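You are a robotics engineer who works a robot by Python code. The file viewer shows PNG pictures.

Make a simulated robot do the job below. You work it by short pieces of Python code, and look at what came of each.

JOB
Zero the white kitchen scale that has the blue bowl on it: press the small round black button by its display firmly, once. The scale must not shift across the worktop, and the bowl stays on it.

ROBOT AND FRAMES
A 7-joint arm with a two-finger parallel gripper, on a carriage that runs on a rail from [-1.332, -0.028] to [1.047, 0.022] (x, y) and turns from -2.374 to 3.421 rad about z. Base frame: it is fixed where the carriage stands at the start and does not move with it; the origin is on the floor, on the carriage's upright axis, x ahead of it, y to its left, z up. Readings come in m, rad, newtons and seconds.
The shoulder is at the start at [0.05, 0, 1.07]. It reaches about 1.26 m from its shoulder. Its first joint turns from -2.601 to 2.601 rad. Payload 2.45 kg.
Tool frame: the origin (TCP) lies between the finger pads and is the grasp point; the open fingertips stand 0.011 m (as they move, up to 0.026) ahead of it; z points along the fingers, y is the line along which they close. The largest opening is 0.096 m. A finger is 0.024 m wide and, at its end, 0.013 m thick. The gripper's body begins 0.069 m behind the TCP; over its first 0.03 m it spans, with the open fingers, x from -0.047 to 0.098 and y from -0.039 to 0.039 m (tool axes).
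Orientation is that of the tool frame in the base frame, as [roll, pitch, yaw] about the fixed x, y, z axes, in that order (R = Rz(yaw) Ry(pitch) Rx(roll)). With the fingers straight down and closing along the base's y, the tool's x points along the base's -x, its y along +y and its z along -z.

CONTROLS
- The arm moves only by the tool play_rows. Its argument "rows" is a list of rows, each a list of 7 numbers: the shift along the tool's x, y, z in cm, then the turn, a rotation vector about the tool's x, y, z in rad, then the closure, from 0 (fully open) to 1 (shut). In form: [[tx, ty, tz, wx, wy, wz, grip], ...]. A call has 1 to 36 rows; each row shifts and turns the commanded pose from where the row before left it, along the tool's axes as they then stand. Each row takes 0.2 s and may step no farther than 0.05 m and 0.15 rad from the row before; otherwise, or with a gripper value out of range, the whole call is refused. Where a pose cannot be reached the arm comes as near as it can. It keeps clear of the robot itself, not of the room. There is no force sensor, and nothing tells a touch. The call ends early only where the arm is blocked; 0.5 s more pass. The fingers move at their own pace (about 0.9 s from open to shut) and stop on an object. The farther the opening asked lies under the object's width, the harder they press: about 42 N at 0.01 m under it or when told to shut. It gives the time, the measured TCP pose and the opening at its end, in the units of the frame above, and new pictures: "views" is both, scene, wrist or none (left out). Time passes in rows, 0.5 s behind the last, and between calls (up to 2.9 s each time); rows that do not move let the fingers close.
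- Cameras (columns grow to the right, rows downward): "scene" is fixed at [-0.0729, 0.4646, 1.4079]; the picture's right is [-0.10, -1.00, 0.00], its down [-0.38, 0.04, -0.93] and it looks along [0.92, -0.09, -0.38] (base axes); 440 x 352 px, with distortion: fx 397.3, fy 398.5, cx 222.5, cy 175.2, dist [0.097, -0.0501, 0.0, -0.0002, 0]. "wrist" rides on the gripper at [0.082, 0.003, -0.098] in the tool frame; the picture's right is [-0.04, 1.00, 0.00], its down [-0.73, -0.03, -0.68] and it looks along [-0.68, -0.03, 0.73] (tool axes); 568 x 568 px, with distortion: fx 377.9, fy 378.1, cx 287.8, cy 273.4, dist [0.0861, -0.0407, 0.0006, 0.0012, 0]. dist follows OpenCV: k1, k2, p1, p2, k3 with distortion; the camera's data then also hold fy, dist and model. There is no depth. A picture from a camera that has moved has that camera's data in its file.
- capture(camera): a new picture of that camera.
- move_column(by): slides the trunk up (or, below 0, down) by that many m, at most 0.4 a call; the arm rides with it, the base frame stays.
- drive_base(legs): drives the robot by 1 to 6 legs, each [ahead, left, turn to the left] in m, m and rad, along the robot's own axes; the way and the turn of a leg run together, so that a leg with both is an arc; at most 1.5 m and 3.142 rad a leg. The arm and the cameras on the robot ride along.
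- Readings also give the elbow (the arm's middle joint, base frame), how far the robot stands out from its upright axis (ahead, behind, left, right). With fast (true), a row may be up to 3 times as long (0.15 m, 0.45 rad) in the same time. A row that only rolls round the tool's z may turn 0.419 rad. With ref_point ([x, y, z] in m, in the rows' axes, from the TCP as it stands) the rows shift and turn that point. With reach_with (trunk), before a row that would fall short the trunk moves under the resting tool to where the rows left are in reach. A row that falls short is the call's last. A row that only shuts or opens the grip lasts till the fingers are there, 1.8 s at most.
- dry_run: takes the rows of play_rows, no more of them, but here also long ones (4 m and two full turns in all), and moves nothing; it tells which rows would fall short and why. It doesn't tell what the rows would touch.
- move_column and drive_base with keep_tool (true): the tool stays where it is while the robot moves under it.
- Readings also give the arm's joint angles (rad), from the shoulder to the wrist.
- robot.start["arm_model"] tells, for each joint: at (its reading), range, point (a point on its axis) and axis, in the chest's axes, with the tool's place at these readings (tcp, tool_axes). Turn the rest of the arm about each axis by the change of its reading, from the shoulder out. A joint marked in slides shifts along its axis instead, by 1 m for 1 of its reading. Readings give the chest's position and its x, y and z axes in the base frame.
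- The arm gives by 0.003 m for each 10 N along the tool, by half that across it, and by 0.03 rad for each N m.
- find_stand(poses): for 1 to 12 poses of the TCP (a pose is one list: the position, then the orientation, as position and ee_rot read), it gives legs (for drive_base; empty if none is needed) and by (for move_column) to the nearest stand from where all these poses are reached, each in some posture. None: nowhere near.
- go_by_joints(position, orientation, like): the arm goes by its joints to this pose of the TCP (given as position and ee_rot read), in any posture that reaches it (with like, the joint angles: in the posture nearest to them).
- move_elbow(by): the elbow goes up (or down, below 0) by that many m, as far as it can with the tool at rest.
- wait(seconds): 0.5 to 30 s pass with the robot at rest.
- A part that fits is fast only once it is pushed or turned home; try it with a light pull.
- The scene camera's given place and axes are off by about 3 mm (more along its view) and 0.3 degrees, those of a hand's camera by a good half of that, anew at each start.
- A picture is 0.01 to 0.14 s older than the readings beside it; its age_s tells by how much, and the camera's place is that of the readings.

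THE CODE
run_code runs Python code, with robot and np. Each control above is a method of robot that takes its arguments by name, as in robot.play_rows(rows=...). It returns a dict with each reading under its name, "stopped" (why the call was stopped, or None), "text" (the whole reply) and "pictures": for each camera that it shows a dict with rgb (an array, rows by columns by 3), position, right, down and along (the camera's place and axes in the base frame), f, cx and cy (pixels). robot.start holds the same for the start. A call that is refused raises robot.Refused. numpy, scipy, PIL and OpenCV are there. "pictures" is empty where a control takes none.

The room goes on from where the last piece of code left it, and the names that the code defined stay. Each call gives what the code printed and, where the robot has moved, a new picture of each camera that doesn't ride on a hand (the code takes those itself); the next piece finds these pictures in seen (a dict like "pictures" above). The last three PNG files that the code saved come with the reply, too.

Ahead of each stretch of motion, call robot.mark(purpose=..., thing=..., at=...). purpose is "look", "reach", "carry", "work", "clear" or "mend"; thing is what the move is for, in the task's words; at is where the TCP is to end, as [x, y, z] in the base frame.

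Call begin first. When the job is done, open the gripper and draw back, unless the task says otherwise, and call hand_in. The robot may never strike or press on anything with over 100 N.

Request:
begin()

```text
The code runs in /workdir/runs/start0.
clock: 0.0
position: [0.9107, -0.0662, 1.2159]
ee_rot: [3.141, -0.001, -3.141]
finger_gap: 0.0961
joint angles: [0.077, 1.969, 0.267, 0.209, 0.0, -1.969, -0.077]
elbow: [0.8188, -0.0576, 1.3965]
trunk travel left (down, up): [-0.575, 0.135]
robot x, y, heading: [-0.0024, 0.0002, -0.0]
stands out: [1.26, 1.545, 0.326, 0.219]
chest position: [-0.0016, -0.0006, 1.0707]
chest axes: [[1.0, 0.0, 0.0], [0.0, 1.0, 0.0], [0.0, 0.0, 1.0]]
at 0 s; pictures: scene
```

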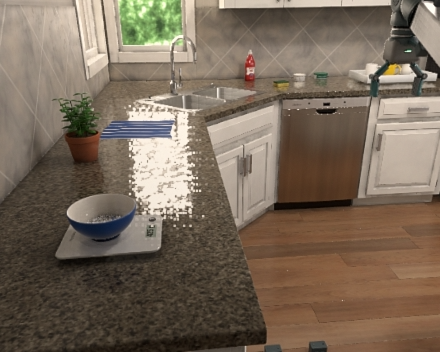

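```python
import cv2, json
from PIL import Image
s=robot.start
for k,v in s.items():
    if k!='pictures': print(k, v)
def info(p): print({k:v for k,v in p.items() if k!='rgb'})
info(s['pictures']['scene'])
r=robot.capture(camera='scene'); sc=r['pictures']['scene']
r=robot.capture(camera='wrist'); wr=r['pictures']['wrist']; info(wr)
Image.fromarray(sc['rgb']).resize((1320,1056),Image.BICUBIC).save('scene.png')
Image.fromarray(sc['rgb'][180:280,40:190]).resize((1200,800),Image.BICUBIC).save('crop.png')
Image.fromarray(wr['rgb']).save('wrist.png')
```

```text
stopped None
text clock: 0.0
position: [0.9107, -0.0662, 1.2159]
ee_rot: [3.141, -0.001, -3.141]
finger_gap: 0.0961
joint angles: [0.077, 1.969, 0.267, 0.209, 0.0, -1.969, -0.077]
elbow: [0.8188, -0.0576, 1.3965]
trunk travel left (down, up): [-0.575, 0.135]
robot x, y, heading: [-0.0024, 0.0002, -0.0]
stands out: [1.26, 1.545, 0.326, 0.219]
chest position: [-0.0016, -0.0006, 1.0707]
chest axes: [[1.0, 0.0, 0.0], [0.0, 1.0, 0.0], [0.0, 0.0, 1.0]]
clock 0.0
position [0.9107, -0.0662, 1.2159]
ee_rot [3.141, -0.001, -3.141]
finger_gap 0.0961
joint angles [0.077, 1.969, 0.267, 0.209, 0.0, -1.969, -0.077]
elbow [0.8188, -0.0576, 1.3965]
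trunk travel left (down, up) [-0.575, 0.135]
robot x, y, heading [-0.0024, 0.0002, -0.0]
stands out [1.26, 1.545, 0.326, 0.219]
chest position [-0.0016, -0.0006, 1.0707]
chest axes [[1.0, 0.0, 0.0], [0.0, 1.0, 0.0], [0.0, 0.0, 1.0]]
arm_model {'at': [0.07714, 1.96891, 0.26686, 0.20996, 0.0, -1.96873, -0.07714], 'range': [[-2.56563, 2.56563], [0.66323, 2.40855], [0.0, 0.29671], [0.0, 0.29671], [-2.86234, 2.86234], [-2.00713, 2.00713], [-3.00197, 3.00197]], 'point': [[0.05, 0.0, -0.13], [0.05, 0.0, 0.0], [0.6077, -0.0431, 0.2352], [0.819, -0.0595, 0.3244], [0.819, -0.0595, 0.3244], [0.9109, -0.0666, 0.3631], [0.9109, -0.0666, 0.2981]], 'axis': [[0.0, 0.0, -1.0], [-0.0771, -0.997, 0.0], [0.9191, -0.0711, 0.3876], [0.9191, -0.0711, 0.3876], [0.9191, -0.0711, 0.3876], [-0.0771, -0.997, 0.0], [0.0001, -0.0001, -1.0]], 'slides': [False, False, True, True, False, False, False], 'tcp': [0.911, -0.0666, 0.1465], 'tool_axes': [[-1.0, 0.0, -0.0001], [0.0, 1.0, -0.0001], [0.0001, -0.0001, -1.0]]}
{'position': array([-0.0729,  0.4646,  1.4079]), 'right': array([-0.097 , -0.9953,  0.    ]), 'down': array([-0.3783,  0.0369, -0.925 ]), 'along': array([ 0.9206, -0.0897, -0.3801]), 'f': 397.3, 'cx': 222.5, 'cy': 175.2, 'fy': 398.5, 'dist': array([ 0.097 , -0.0501,  0.    , -0.0002,  0.    ]), 'model': 'radial', 'age_s': 0.034}
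{'position': array([ 0.827 , -0.0629,  1.3153]), 'right': array([ 0.0384,  0.9993, -0.0015]), 'down': array([ 0.7324, -0.0271,  0.6803]), 'along': array([ 0.6798, -0.0273, -0.7329]), 'f': 377.9, 'cx': 287.8, 'cy': 273.4, 'fy': 378.1, 'dist': array([ 0.0861, -0.0407,  0.0006,  0.0012,  0.    ]), 'model': 'radial', 'age_s': 0.029}
at 0 s; pictures: scene.png, crop.png, wrist.png
```

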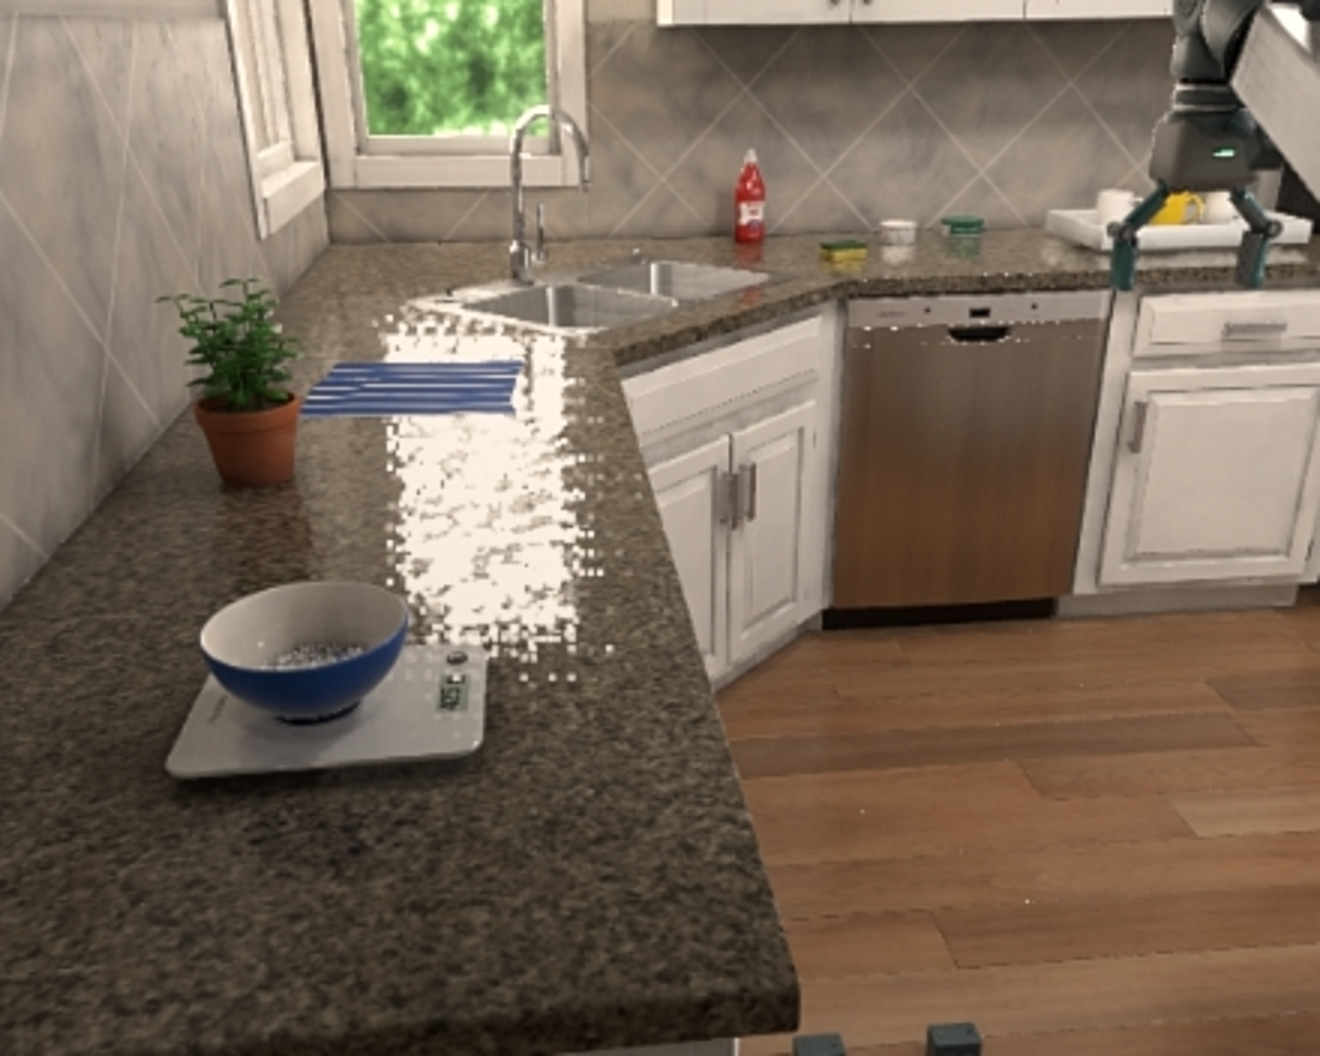

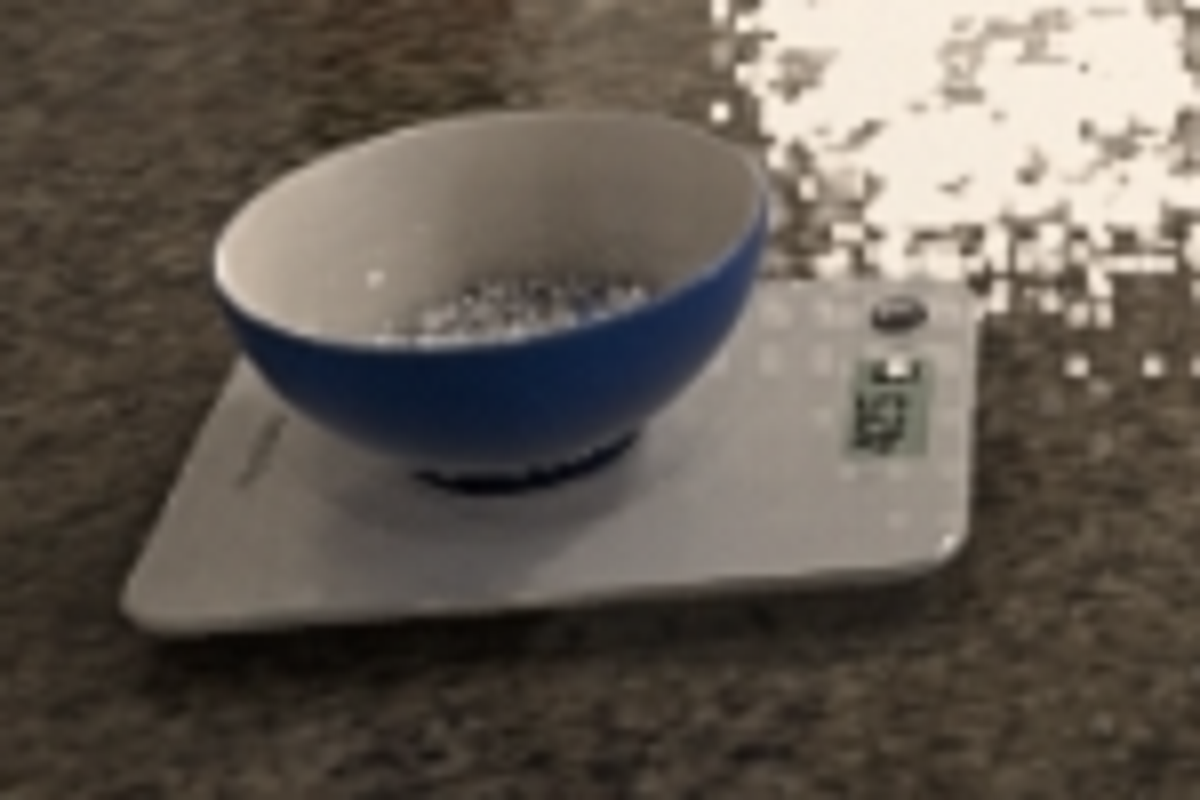

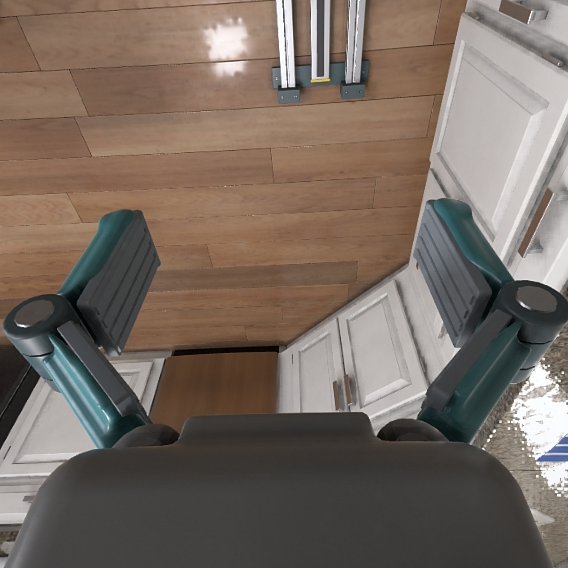

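```python
from scipy.spatial.transform import Rotation as Rot
def K(p): return np.array([[p['f'],0,p['cx']],[0,p['fy'],p['cy']],[0,0,1.]])
def ray(p,uv):
    n=cv2.undistortPoints(np.array([[uv]],float),K(p),np.array(p['dist'],float))[0,0]
    d=n[0]*np.array(p['right'])+n[1]*np.array(p['down'])+np.array(p['along'])
    return np.array(p['position']),d/np.linalg.norm(d)
def onz(p,uv,z):
    o,d=ray(p,uv); return o+d*(z-o[2])/d[2]
def proj(p,X):
    X=np.atleast_2d(X)-np.array(p['position'])
    c=np.stack([X@p['right'],X@p['down'],X@p['along']],1)
    return cv2.projectPoints(c,np.zeros(3),np.zeros(3),K(p),np.array(p['dist'],float))[0][:,0]
def tri(rs):
    A=np.zeros((3,3));b=np.zeros(3)
    for o,d in rs:
        M=np.eye(3)-np.outer(d,d);A+=M;b+=M@o
    X=np.linalg.solve(A,b)
    return X,[np.linalg.norm((np.eye(3)-np.outer(d,d))@(X-o)) for o,d in rs]
for z in (0.85,0.9,0.93,0.96):
    print(z,'button',onz(sc,(151.6,218.9),z).round(3),'corners',[onz(sc,u,z).round(3) for u in [(55,256),(160,250),(162,215)]], 'counter',onz(sc,(266,330),z).round(3),onz(sc,(204,116),z).round(3))
acc=np.mean([robot.capture(camera='scene')['pictures']['scene']['rgb'].astype(float) for i in range(8)],0)
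sc0=dict(sc);sc0['rgb']=acc.astype(np.uint8)
Image.fromarray(sc0['rgb'][200:260,120:180]).resize((960,960),Image.BICUBIC).save('crop.png')
Image.fromarray(wr['rgb'][268:568,268:568]).resize((1200,1200),Image.BICUBIC).save('wrist.png')
Image.fromarray(sc0['rgb'][80:240,90:290]).resize((1200,960),Image.BICUBIC).save('crop2.png')
```

```text
0.85 button [0.967 0.57  0.85 ] corners [array([0.803, 0.791, 0.85 ]), array([0.8  , 0.538, 0.85 ]), array([0.988, 0.541, 0.85 ])] counter [0.508 0.326 0.85 ] [2.18  0.352 0.85 ]
0.9 button [0.874 0.561 0.9  ] corners [array([0.724, 0.761, 0.9  ]), array([0.722, 0.532, 0.9  ]), array([0.893, 0.535, 0.9  ])] counter [0.456 0.338 0.9  ] [1.978 0.362 0.9  ]
0.93 button [0.818 0.555 0.93 ] corners [array([0.677, 0.744, 0.93 ]), array([0.675, 0.528, 0.93 ]), array([0.836, 0.53 , 0.93 ])] counter [0.425 0.345 0.93 ] [1.857 0.368 0.93 ]
0.96 button [0.762 0.549 0.96 ] corners [array([0.63 , 0.726, 0.96 ]), array([0.628, 0.524, 0.96 ]), array([0.779, 0.526, 0.96 ])] counter [0.394 0.353 0.96 ] [1.736 0.374 0.96 ]
at 0 s; pictures: crop.png, wrist.png, crop2.png
```

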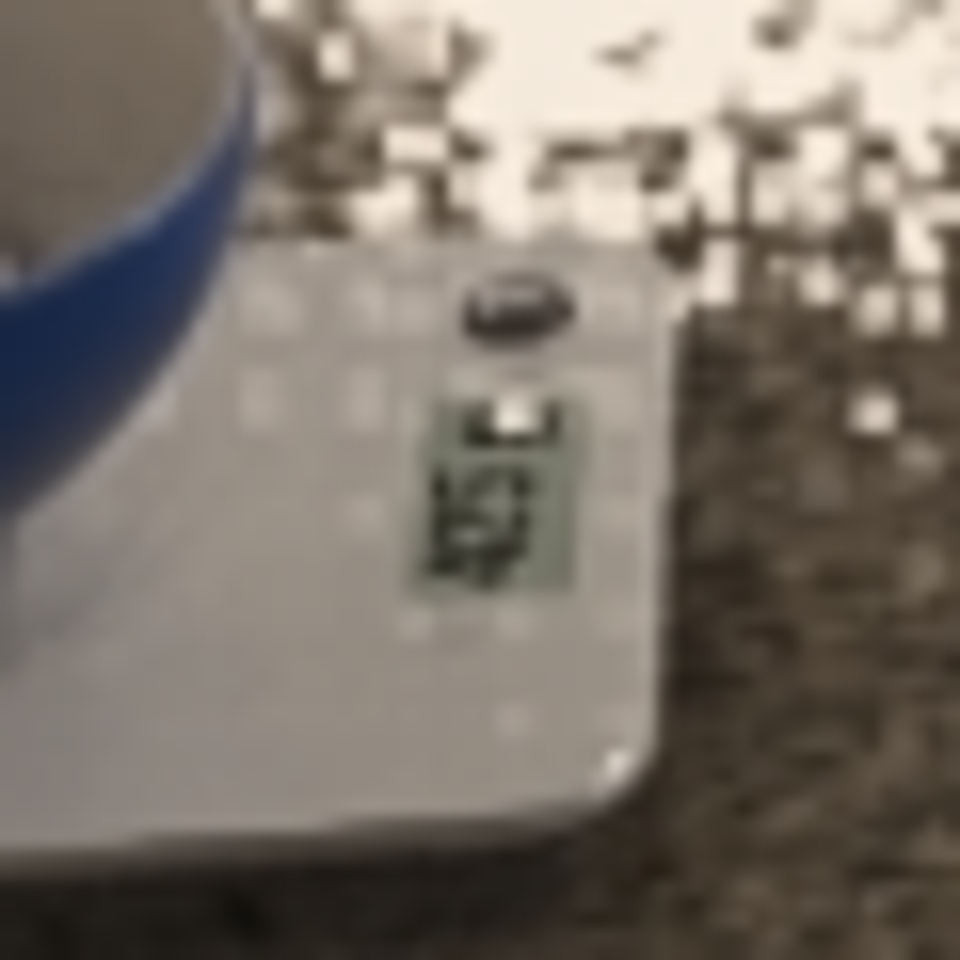

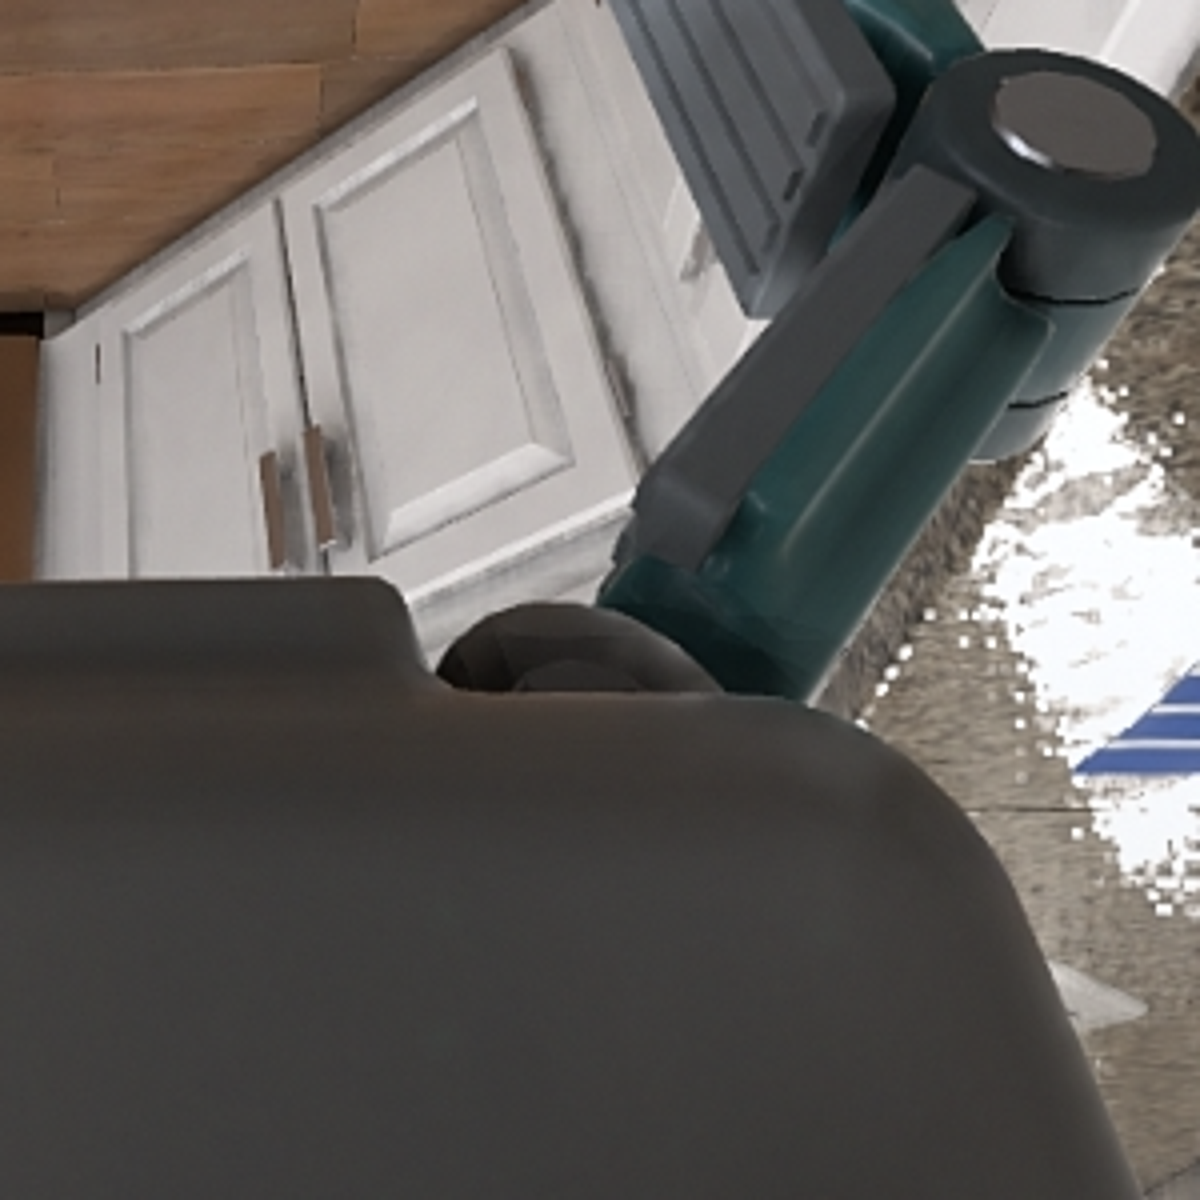

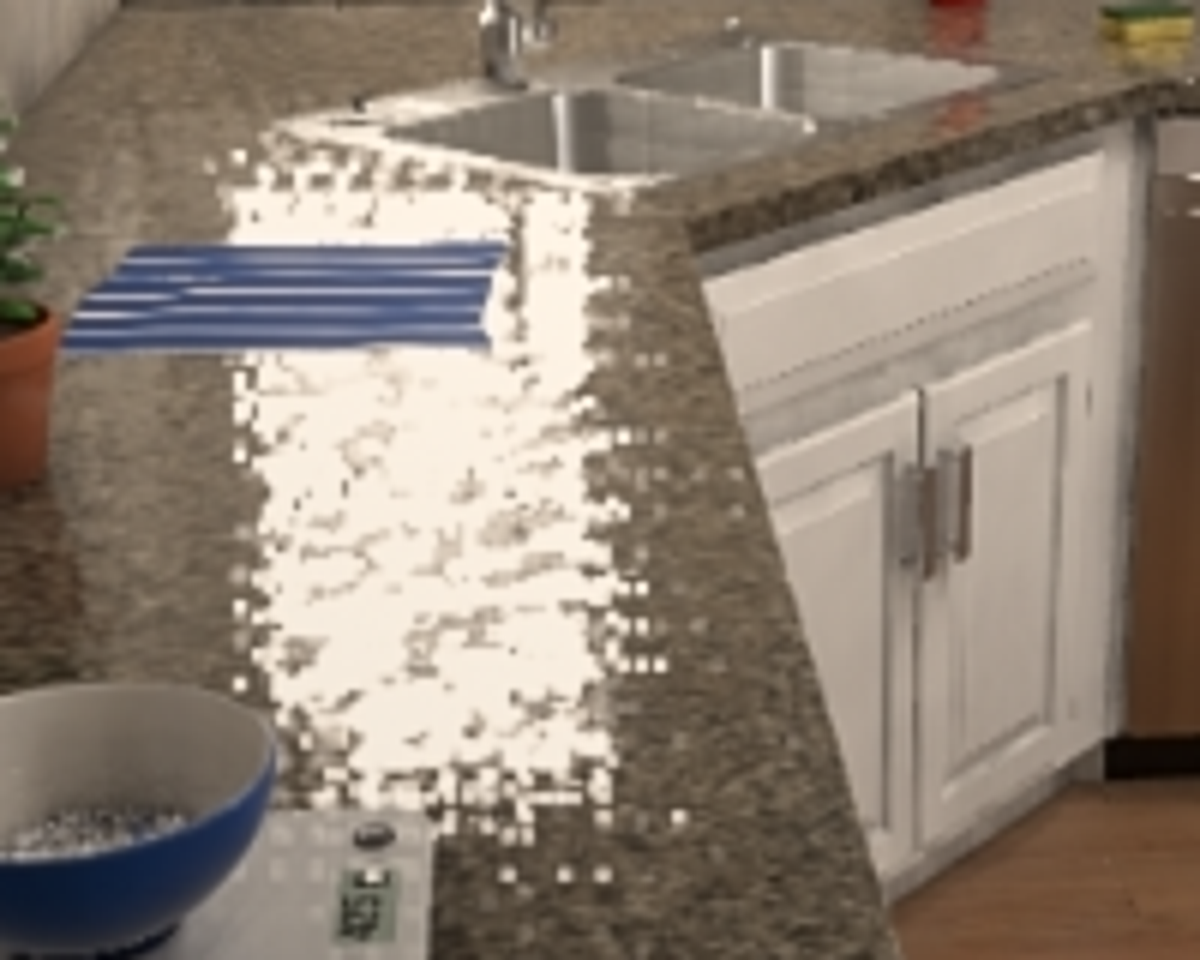

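```python
print(tri([ray(wr,(535.7,460.7)),ray(sc,(174.2,120))]))
for z in (0.9,0.92,0.94): print(z,onz(sc,(151.8,218.9),z))
# bowl rim
rim=[(40+x/8-.5,180+y/8-.5) for x,y in [(215,265),(260,195),(400,128),(560,108),(700,128),(765,190),(730,255),(640,303),(500,343),(380,350),(270,325)]]
for z in (0.97,0.99,1.01):
    P=np.array([onz(sc,u,z)[:2] for u in rim]); A=np.c_[2*P,np.ones(len(P))]; c=np.linalg.lstsq(A,(P**2).sum(1),rcond=None)[0]
    print(z,c[:2],np.sqrt(c[2]+c[0]**2+c[1]**2))
for z in (0.9,0.92,0.94): print('foot',z,onz(sc,(40+525/8,180+455/8),z))
for yaw in (0,0.3,0.6,-0.5,1.57):
    print(yaw,robot.find_stand(poses=[[0.83,0.555,1.1,np.pi,0,np.pi+yaw],[0.83,0.555,0.93,np.pi,0,np.pi+yaw]])['text'])
```

```text
(array([1.85960118, 0.51530696, 0.91278866]), [np.float64(0.0002612299574072789), np.float64(0.0002612299574072677)])
0.9 [0.8734868  0.56034826 0.9       ]
0.92 [0.83622014 0.5565779  0.92      ]
0.94 [0.79895348 0.55280754 0.94      ]
0.97 [0.81674395 0.67107069] 0.07876999480448778
0.99 [0.77611166 0.66164065] 0.0751723700132318
1.01 [0.73547938 0.65221061] 0.07157474522198215
foot 0.9 [0.79418695 0.66491763 0.9       ]
foot 0.92 [0.76004294 0.65702956 0.92      ]
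foot 0.94 [0.72589894 0.64914148 0.94      ]
0 legs: [[0.2106, 0.0045, 0.0]]
by: 0.0
0.3 legs: [[0.2106, 0.0045, 0.0]]
by: 0.0
0.6 legs: [[0.2106, 0.0045, 0.0]]
by: 0.0
-0.5 legs: [[0.2106, 0.0045, 0.0]]
by: 0.0
1.57 legs: [[0.2106, 0.0045, 0.0]]
by: 0.0
at 0 s; pictures: scene
```

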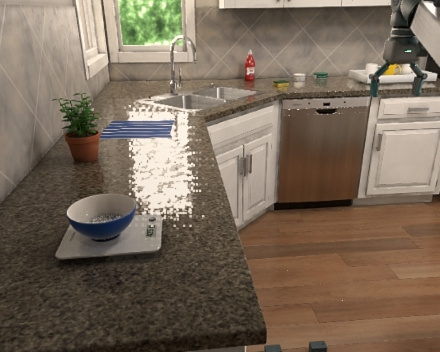

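```python
def Rof(e): return Rot.from_euler('xyz',e)
def mkrows(p0,R0,pts,Rs,grips):
    rows=[];p=np.array(p0,float);R=R0
    for q,Q,g in zip(pts,Rs,grips):
        rows.append([*(R.inv().apply(q-p)*100),*((R.inv()*Q).as_rotvec()),float(g)]);p=np.array(q);R=Q
    return [[float(x) for x in r] for r in rows]
def ease(n):
    t=np.arange(1,n+1)/n; return (1-np.cos(np.pi*t))/2
def line(p0,R0,p1,R1,n,g0,g1):
    p0=np.array(p0,float);p1=np.array(p1,float);ss=ease(n);rv=(R0.inv()*R1).as_rotvec()
    return mkrows(p0,R0,[p0+(p1-p0)*a for a in ss],[R0*Rot.from_rotvec(rv*a) for a in ss],[g0+(g1-g0)*min(1,1.4*(i+1)/n) for i in range(n)])
p0=np.array(s['position']);R0=Rof(s['ee_rot'])
Rw=Rof([np.pi,0,np.pi+0.8])
p1=np.array([0.82,0.553,1.07])
rows=line(p0,R0,p1,Rw,22,0,1)
print(np.abs(np.array(rows)).max(0), max(np.linalg.norm(r[:3]) for r in rows))
print(robot.dry_run(rows=rows+[[0,0,4.5,0,0,0,1]]*3)['text'])
```

```text
[1.62177857e+00 4.36565328e+00 1.03965204e+00 6.83434627e-05
 5.04708096e-05 5.68837782e-02 1.00000000e+00] 4.572504772924373
every row is in reach
at 0 s; pictures: scene
```

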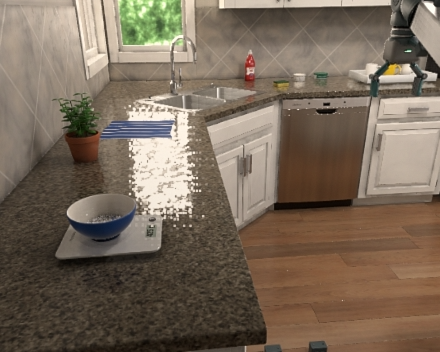

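```python
robot.mark(purpose='reach',thing='small round black button of the kitchen scale',at=p1.tolist())
r1=robot.play_rows(rows=rows,views='both');print(r1['text'])
w1=robot.capture(camera='wrist')['pictures']['wrist'];info(w1)
s1=robot.capture(camera='scene')['pictures']['scene']
Image.fromarray(w1['rgb']).resize((1136,1136),Image.BICUBIC).save('wrist.png')
Image.fromarray(s1['rgb'][80:280,40:240]).resize((1200,1200),Image.BICUBIC).save('crop.png')
```

```text
clock: 5.0
position: [0.8215, 0.5528, 1.071]
ee_rot: [3.141, 0.002, -2.341]
finger_gap: 0.0001
joint angles: [-0.621, 1.796, 0.279, 0.232, 0.003, -1.794, -0.178]
elbow: [0.7419, 0.4938, 1.2652]
joints allow a turn about the tool's z of: [3.142, -2.793]
trunk travel left (down, up): [-0.575, 0.135]
robot x, y, heading: [-0.0024, 0.0002, -0.0]
stands out: [1.26, 1.545, 0.604, 0.218]
chest position: [-0.0016, -0.0006, 1.0707]
chest axes: [[1.0, 0.0, 0.0], [0.0, 1.0, 0.0], [0.0, 0.0, 1.0]]
{'position': array([0.7599, 0.496 , 1.171 ]), 'right': array([-0.6893,  0.7244,  0.002 ]), 'down': array([0.5316, 0.5041, 0.6806]), 'along': array([ 0.4921,  0.4702, -0.7326]), 'f': 377.9, 'cx': 287.8, 'cy': 273.4, 'fy': 378.1, 'dist': array([ 0.0861, -0.0407,  0.0006,  0.0012,  0.    ]), 'model': 'radial', 'age_s': 0.016}
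at 5 s; pictures: scene, wrist.png, crop.png
```

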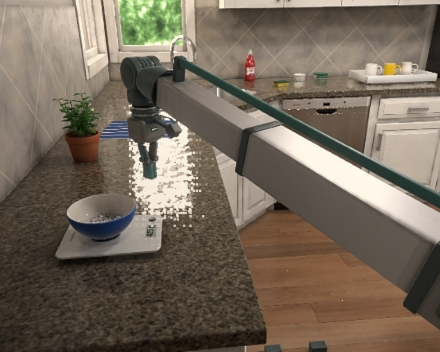

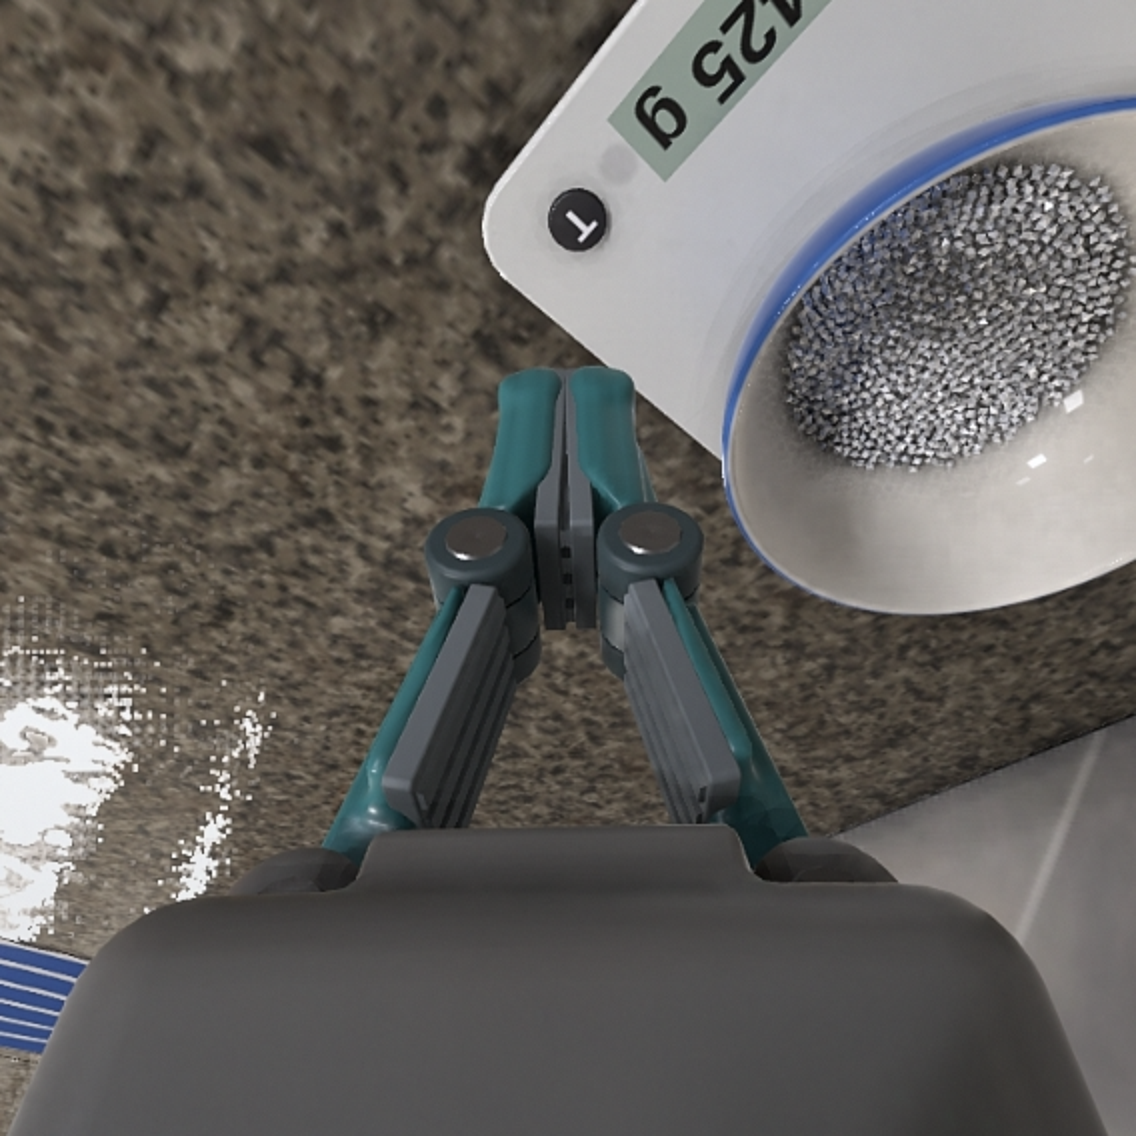

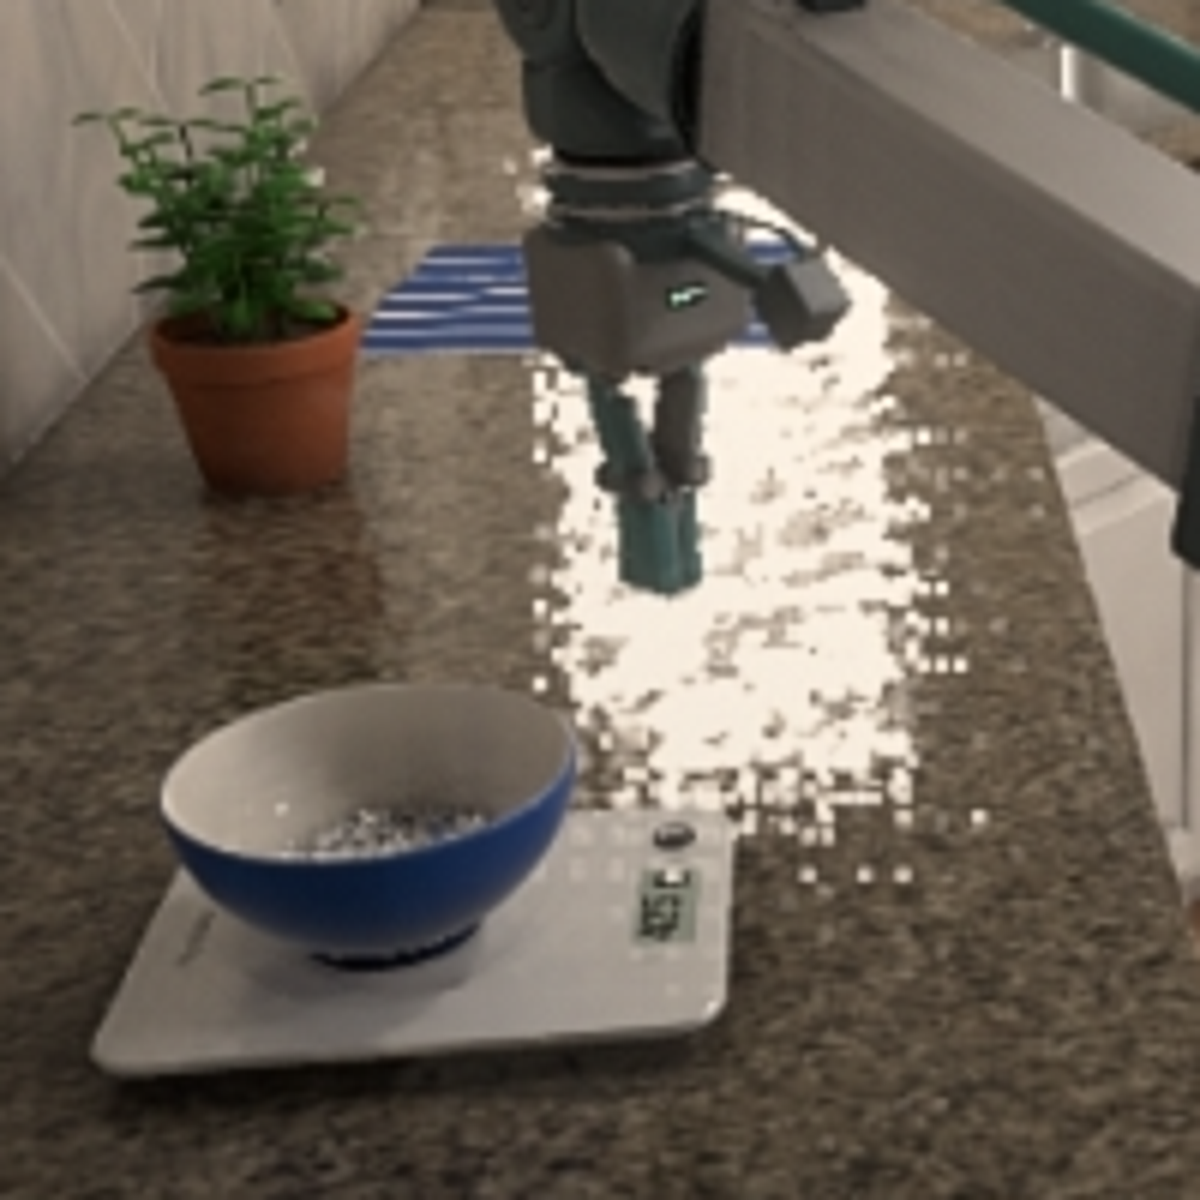

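```python
def avg(cam,n=6):
    ps=[robot.capture(camera=cam)['pictures'][cam] for i in range(n)]
    p=dict(ps[-1]);p['rgb']=np.mean([q['rgb'].astype(float) for q in ps],0).astype(np.uint8);return p
w1=avg('wrist');s1=avg('scene')
def ell(p,c,rad,th=110):
    g=cv2.cvtColor(p['rgb'],cv2.COLOR_RGB2GRAY);x0,y0=int(c[0]-rad),int(c[1]-rad)
    G=cv2.resize(g[y0:y0+2*rad,x0:x0+2*rad],None,fx=8,fy=8,interpolation=cv2.INTER_CUBIC)
    cs,_=cv2.findContours((G<th).astype(np.uint8),cv2.RETR_EXTERNAL,cv2.CHAIN_APPROX_NONE)
    cc=max(cs,key=cv2.contourArea);(x,y),(a,b),an=cv2.fitEllipse(cc)
    return (x0+(x+.5)/8-.5,y0+(y+.5)/8-.5),(a/8,b/8),an
e1=ell(w1,(288,109),22);print(e1)
B,res=tri([ray(w1,e1[0]),ray(sc,(151.8,218.9))]);print(B,res, 'diam',e1[1][0]/378*((B-w1['position'])@w1['along']))
# display corners
print(tri([ray(w1,(303.5,60)),ray(sc,(120+585/16-.5,200+398/16-.5))]))
print(tri([ray(w1,(332.3,90.3)),ray(sc,(120+430/16-.5,200+400/16-.5))]))
P=np.array(r1['position']);R=Rof(r1['ee_rot'])
def drawtips(p,P,R,box,k,name,zs=(0.026,)):
    x0,y0,x1,y1=box
    im=cv2.resize(p['rgb'][y0:y1,x0:x1],None,fx=k,fy=k,interpolation=cv2.INTER_CUBIC)
    for z in zs:
        X=P+R.apply([[0.012,0.013,z],[0.012,-0.013,z],[-0.012,-0.013,z],[-0.012,0.013,z]])
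        uv=(proj(p,X)-[x0,y0]+.5)*k-.5
        cv2.polylines(im,[uv.round().astype(np.int32)],True,(255,0,0),1)
    Image.fromarray(im).save(name)
drawtips(w1,P,R,(220,70,360,250),6,'wrist.png')
drawtips(s1,P,R,(125,145,175,195),18,'crop.png')
```

```text
((288.7511749267578, 109.52732849121094), (30.520463943481445, 31.36414337158203), 167.98854064941406)
[0.82238727 0.55602364 0.92766213] [np.float64(0.0008774375703792906), np.float64(0.000877437570379217)] diam 0.01915542020825749
(array([0.79770179, 0.54417579, 0.92519617]), [np.float64(0.0007945371317638238), np.float64(0.000794537131763918)])
(array([0.79668409, 0.56747654, 0.92694614]), [np.float64(0.0010156814001265428), np.float64(0.0010156814001267703)])
at 5 s; pictures: wrist.png, crop.png
```

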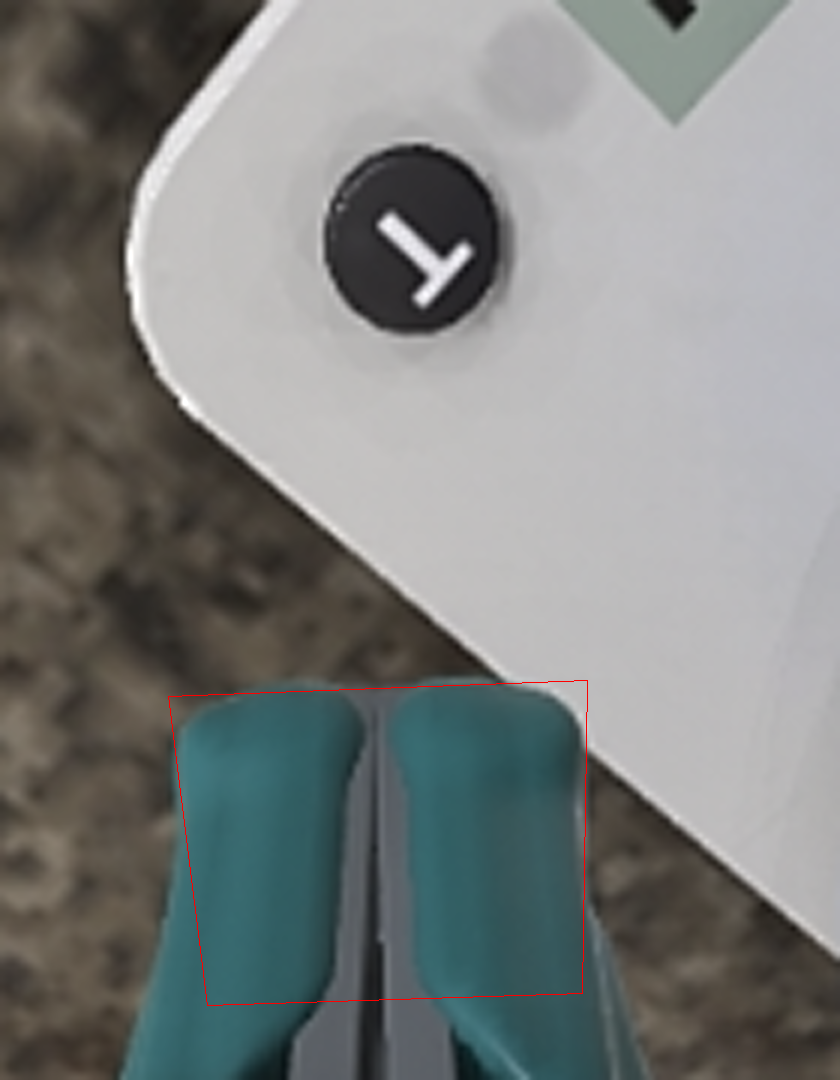

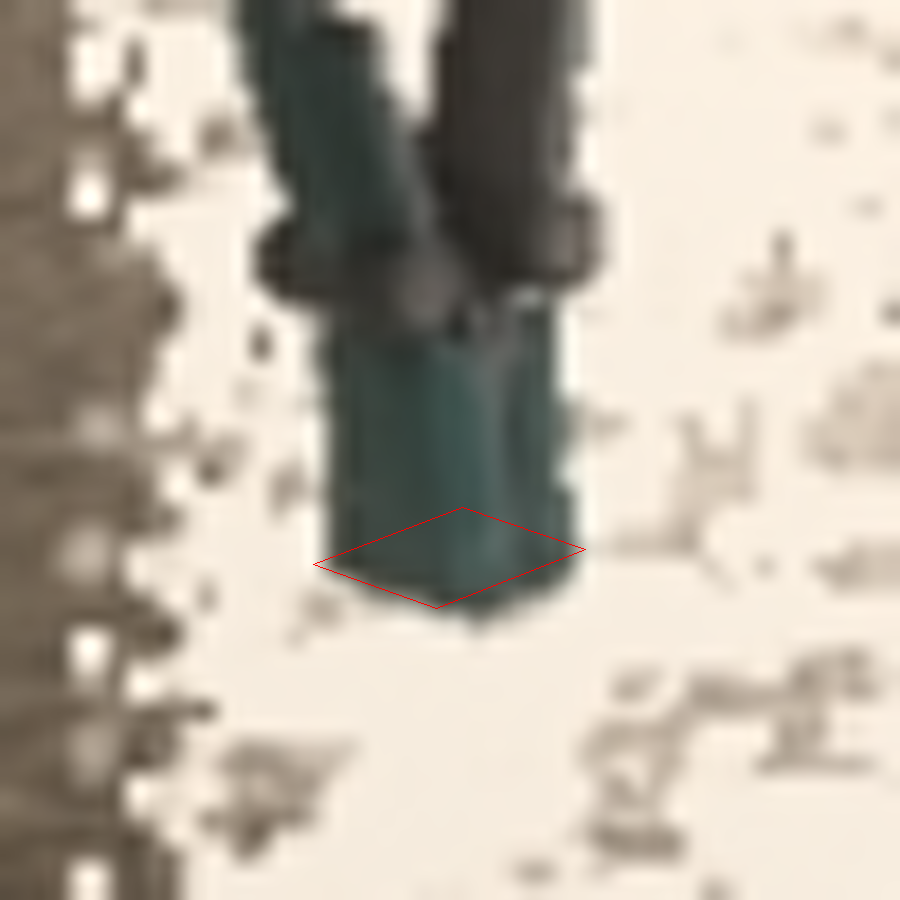

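```python
Bw=onz(w1,e1[0],0.928);print(Bw)
p2=np.array([Bw[0],Bw[1],0.975])
# the commanded pose is p1, Rw; the measured one lay (+1.5,-0.2,+1) mm off it
robot.mark(purpose='reach',thing='small round black button of the kitchen scale',at=p2.tolist())
rows=line(P,R,p2,Rw,7,1,1)
r2=robot.play_rows(rows=rows);print(r2['text'])
w2=avg('wrist');s2=avg('scene');info(w2)
P2=np.array(r2['position']);R2=Rof(r2['ee_rot'])
print(proj(w2,Bw))
Image.fromarray(w2['rgb']).resize((1136,1136),Image.BICUBIC).save('wrist_full.png')
drawtips(w2,P2,R2,(220,110,360,260),6,'wrist.png')
drawtips(s2,P2,R2,(125,190,175,240),18,'crop.png')
```

```text
[0.82238987 0.5568429  0.928     ]
clock: 6.8
position: [0.8227, 0.5559, 0.9748]
ee_rot: [3.141, 0.001, -2.341]
finger_gap: 0.0001
joint angles: [-0.623, 1.698, 0.272, 0.227, 0.002, -1.696, -0.176]
elbow: [0.7449, 0.4992, 1.1799]
joints allow a turn about the tool's z of: [3.142, -2.793]
trunk travel left (down, up): [-0.575, 0.135]
robot x, y, heading: [-0.0024, 0.0002, -0.0]
stands out: [1.26, 1.545, 0.607, 0.219]
chest position: [-0.0016, -0.0006, 1.0707]
chest axes: [[1.0, 0.0, 0.0], [0.0, 1.0, 0.0], [0.0, 0.0, 1.0]]
{'position': array([0.762 , 0.5001, 1.0724]), 'right': array([-0.6871,  0.7265,  0.    ]), 'down': array([0.5325, 0.5037, 0.6802]), 'along': array([ 0.4941,  0.4674, -0.7331]), 'f': 377.9, 'cx': 287.8, 'cy': 273.4, 'fy': 378.1, 'dist': array([ 0.0861, -0.0407,  0.0006,  0.0012,  0.    ]), 'model': 'radial', 'age_s': 0.019}
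[[287.19222172 185.68297284]]
at 7 s; pictures: scene, wrist_full.png, wrist.png, crop.png
```

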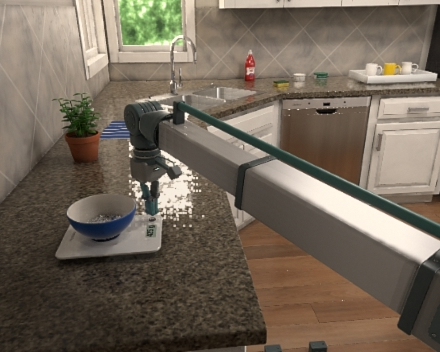

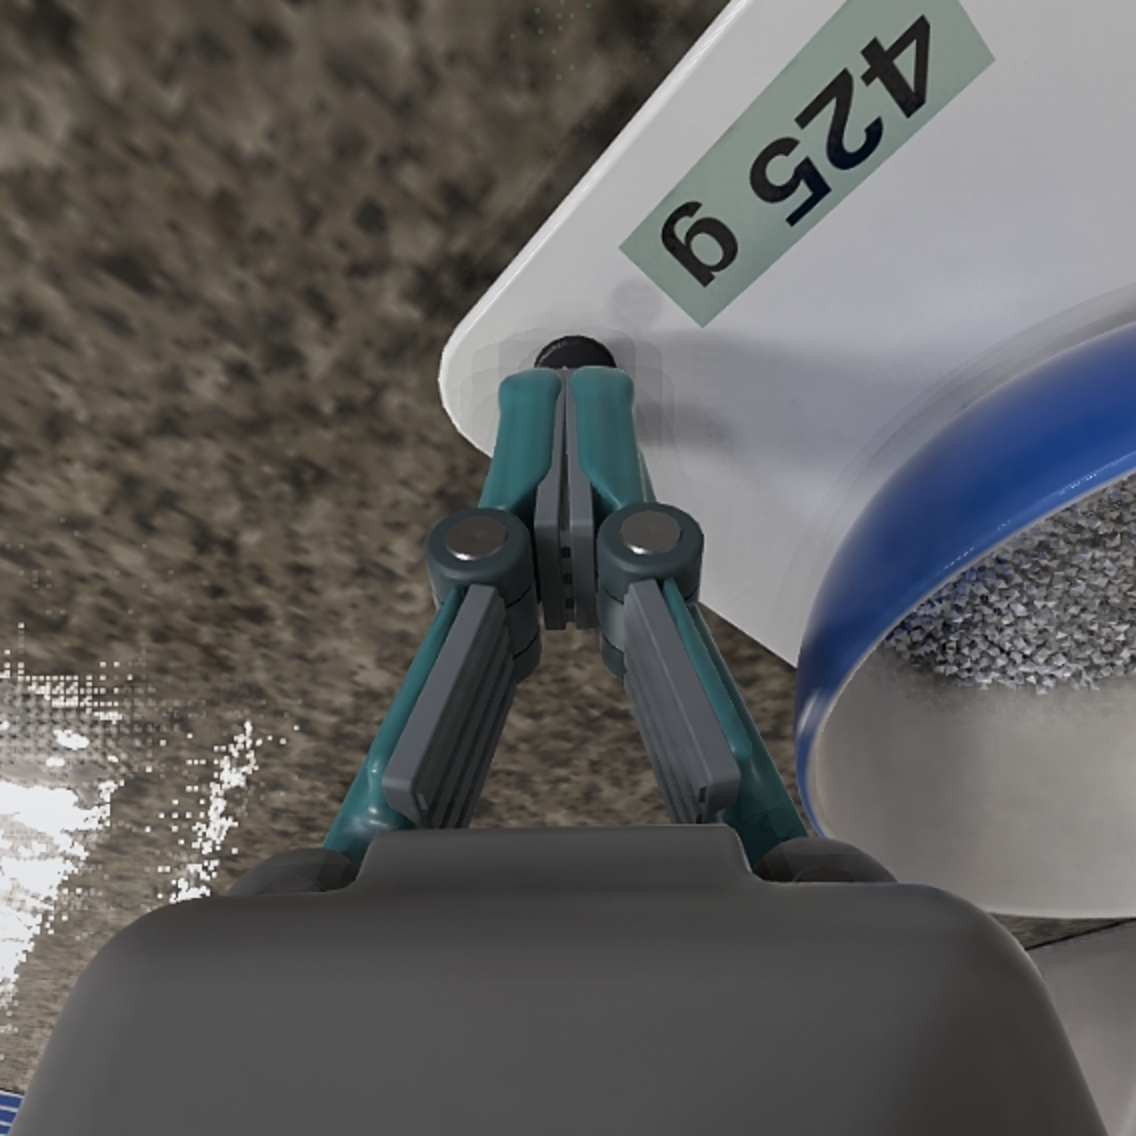

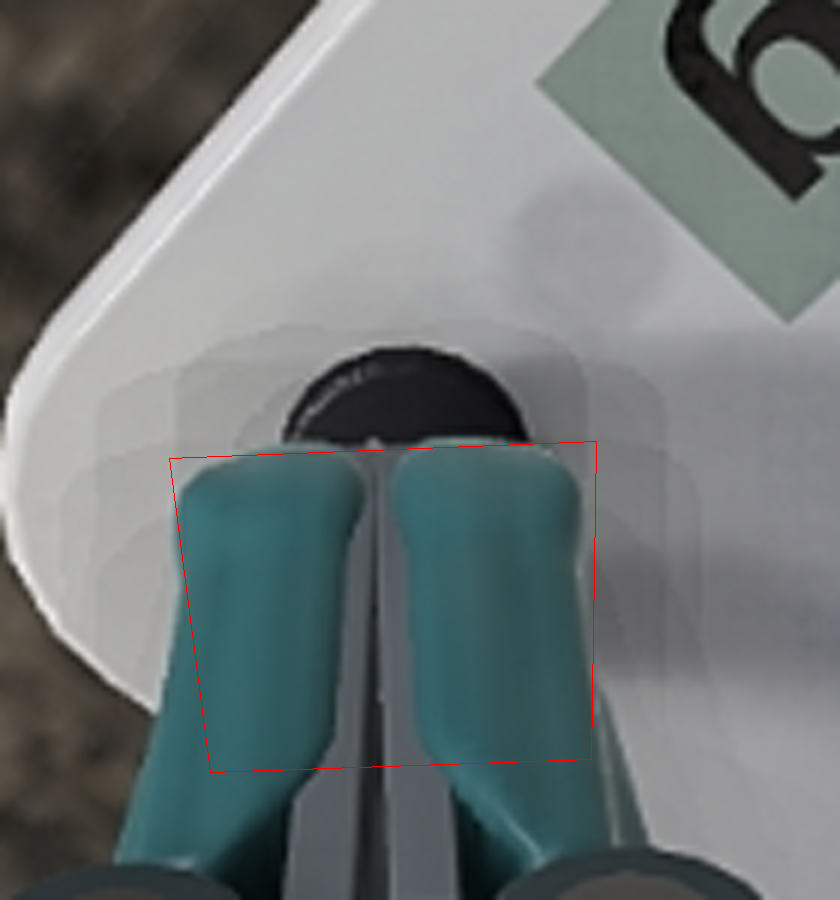

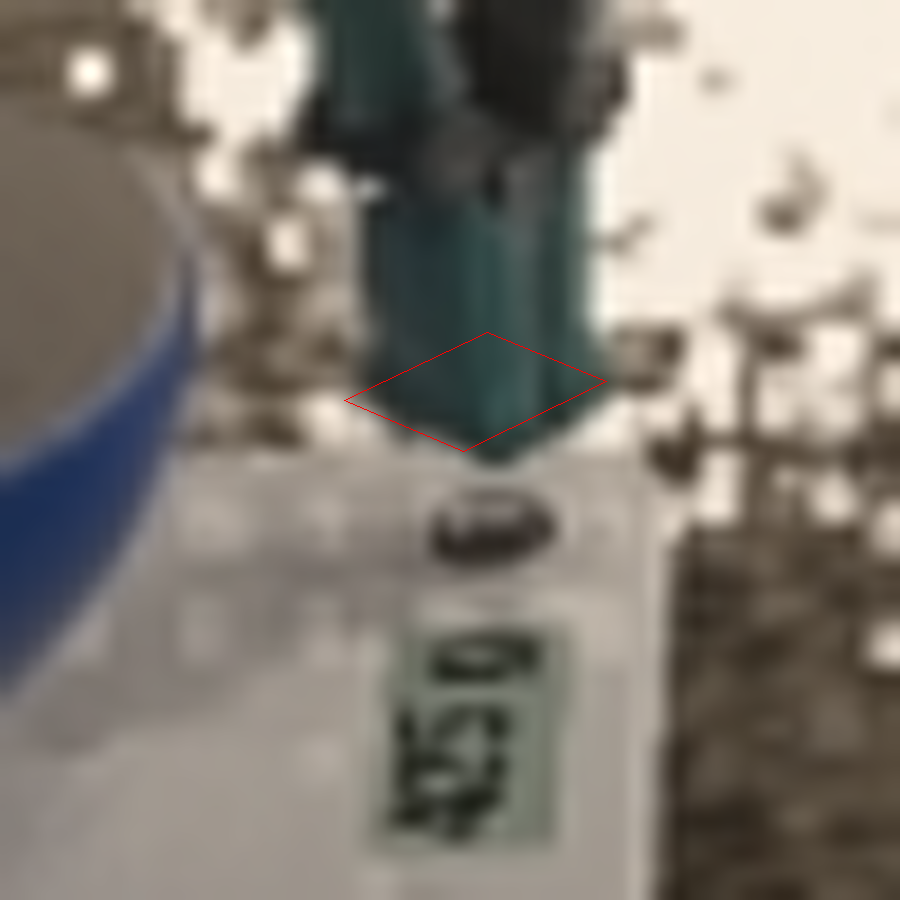

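```python
print(tri([ray(w1,(303.3,59.8)),ray(w2,(309,123.2))]))
print(tri([ray(w1,(332.3,90.3)),ray(w2,(351,163.5))]))
from scipy.optimize import least_squares
rim1=[(x/2-.5,y/2-.5) for x,y in [(730,440),(760,350),(850,240),(960,165),(1100,112),(745,530),(830,598),(950,613),(1100,572)]]
def f(v):
    out=[]
    for p,us in ((sc,rim),(w1,rim1)):
        for u in us: out.append(np.linalg.norm(onz(p,u,v[2])[:2]-v[:2])-v[3])
    return out
o=least_squares(f,[0.745,0.655,1.0,0.072]);print(o.x,np.round(o.fun,4))
print('gap axis-rim',np.linalg.norm(o.x[:2]-Bw[:2])-o.x[3], 'bowl in tool', R2.inv().apply(o.x[:3]-P2))
Image.fromarray(s2['rgb'][90:260,60:230]).resize((1190,1190),Image.BICUBIC).save('crop.png')
```

```text
(array([0.79659203, 0.54340201, 0.93252293]), [np.float64(4.1039788176357606e-05), np.float64(4.103978817628452e-05)])
(array([0.79607154, 0.56685221, 0.93240225]), [np.float64(0.00013205029885344504), np.float64(0.0001320502988535412)])
[0.76472883 0.6605068  0.99577176 0.07418494] [-0.0022 -0.0031  0.0002 -0.0001  0.0008  0.0014  0.0015 -0.0003  0.0014
  0.0015 -0.0008 -0.0012 -0.0015 -0.0015 -0.0013 -0.0001  0.0001  0.0013
  0.0026  0.0012]
gap axis-rim 0.044436297786822065 bowl in tool [-0.03474021  0.11445806 -0.0208692 ]
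at 7 s; pictures: crop.png
```

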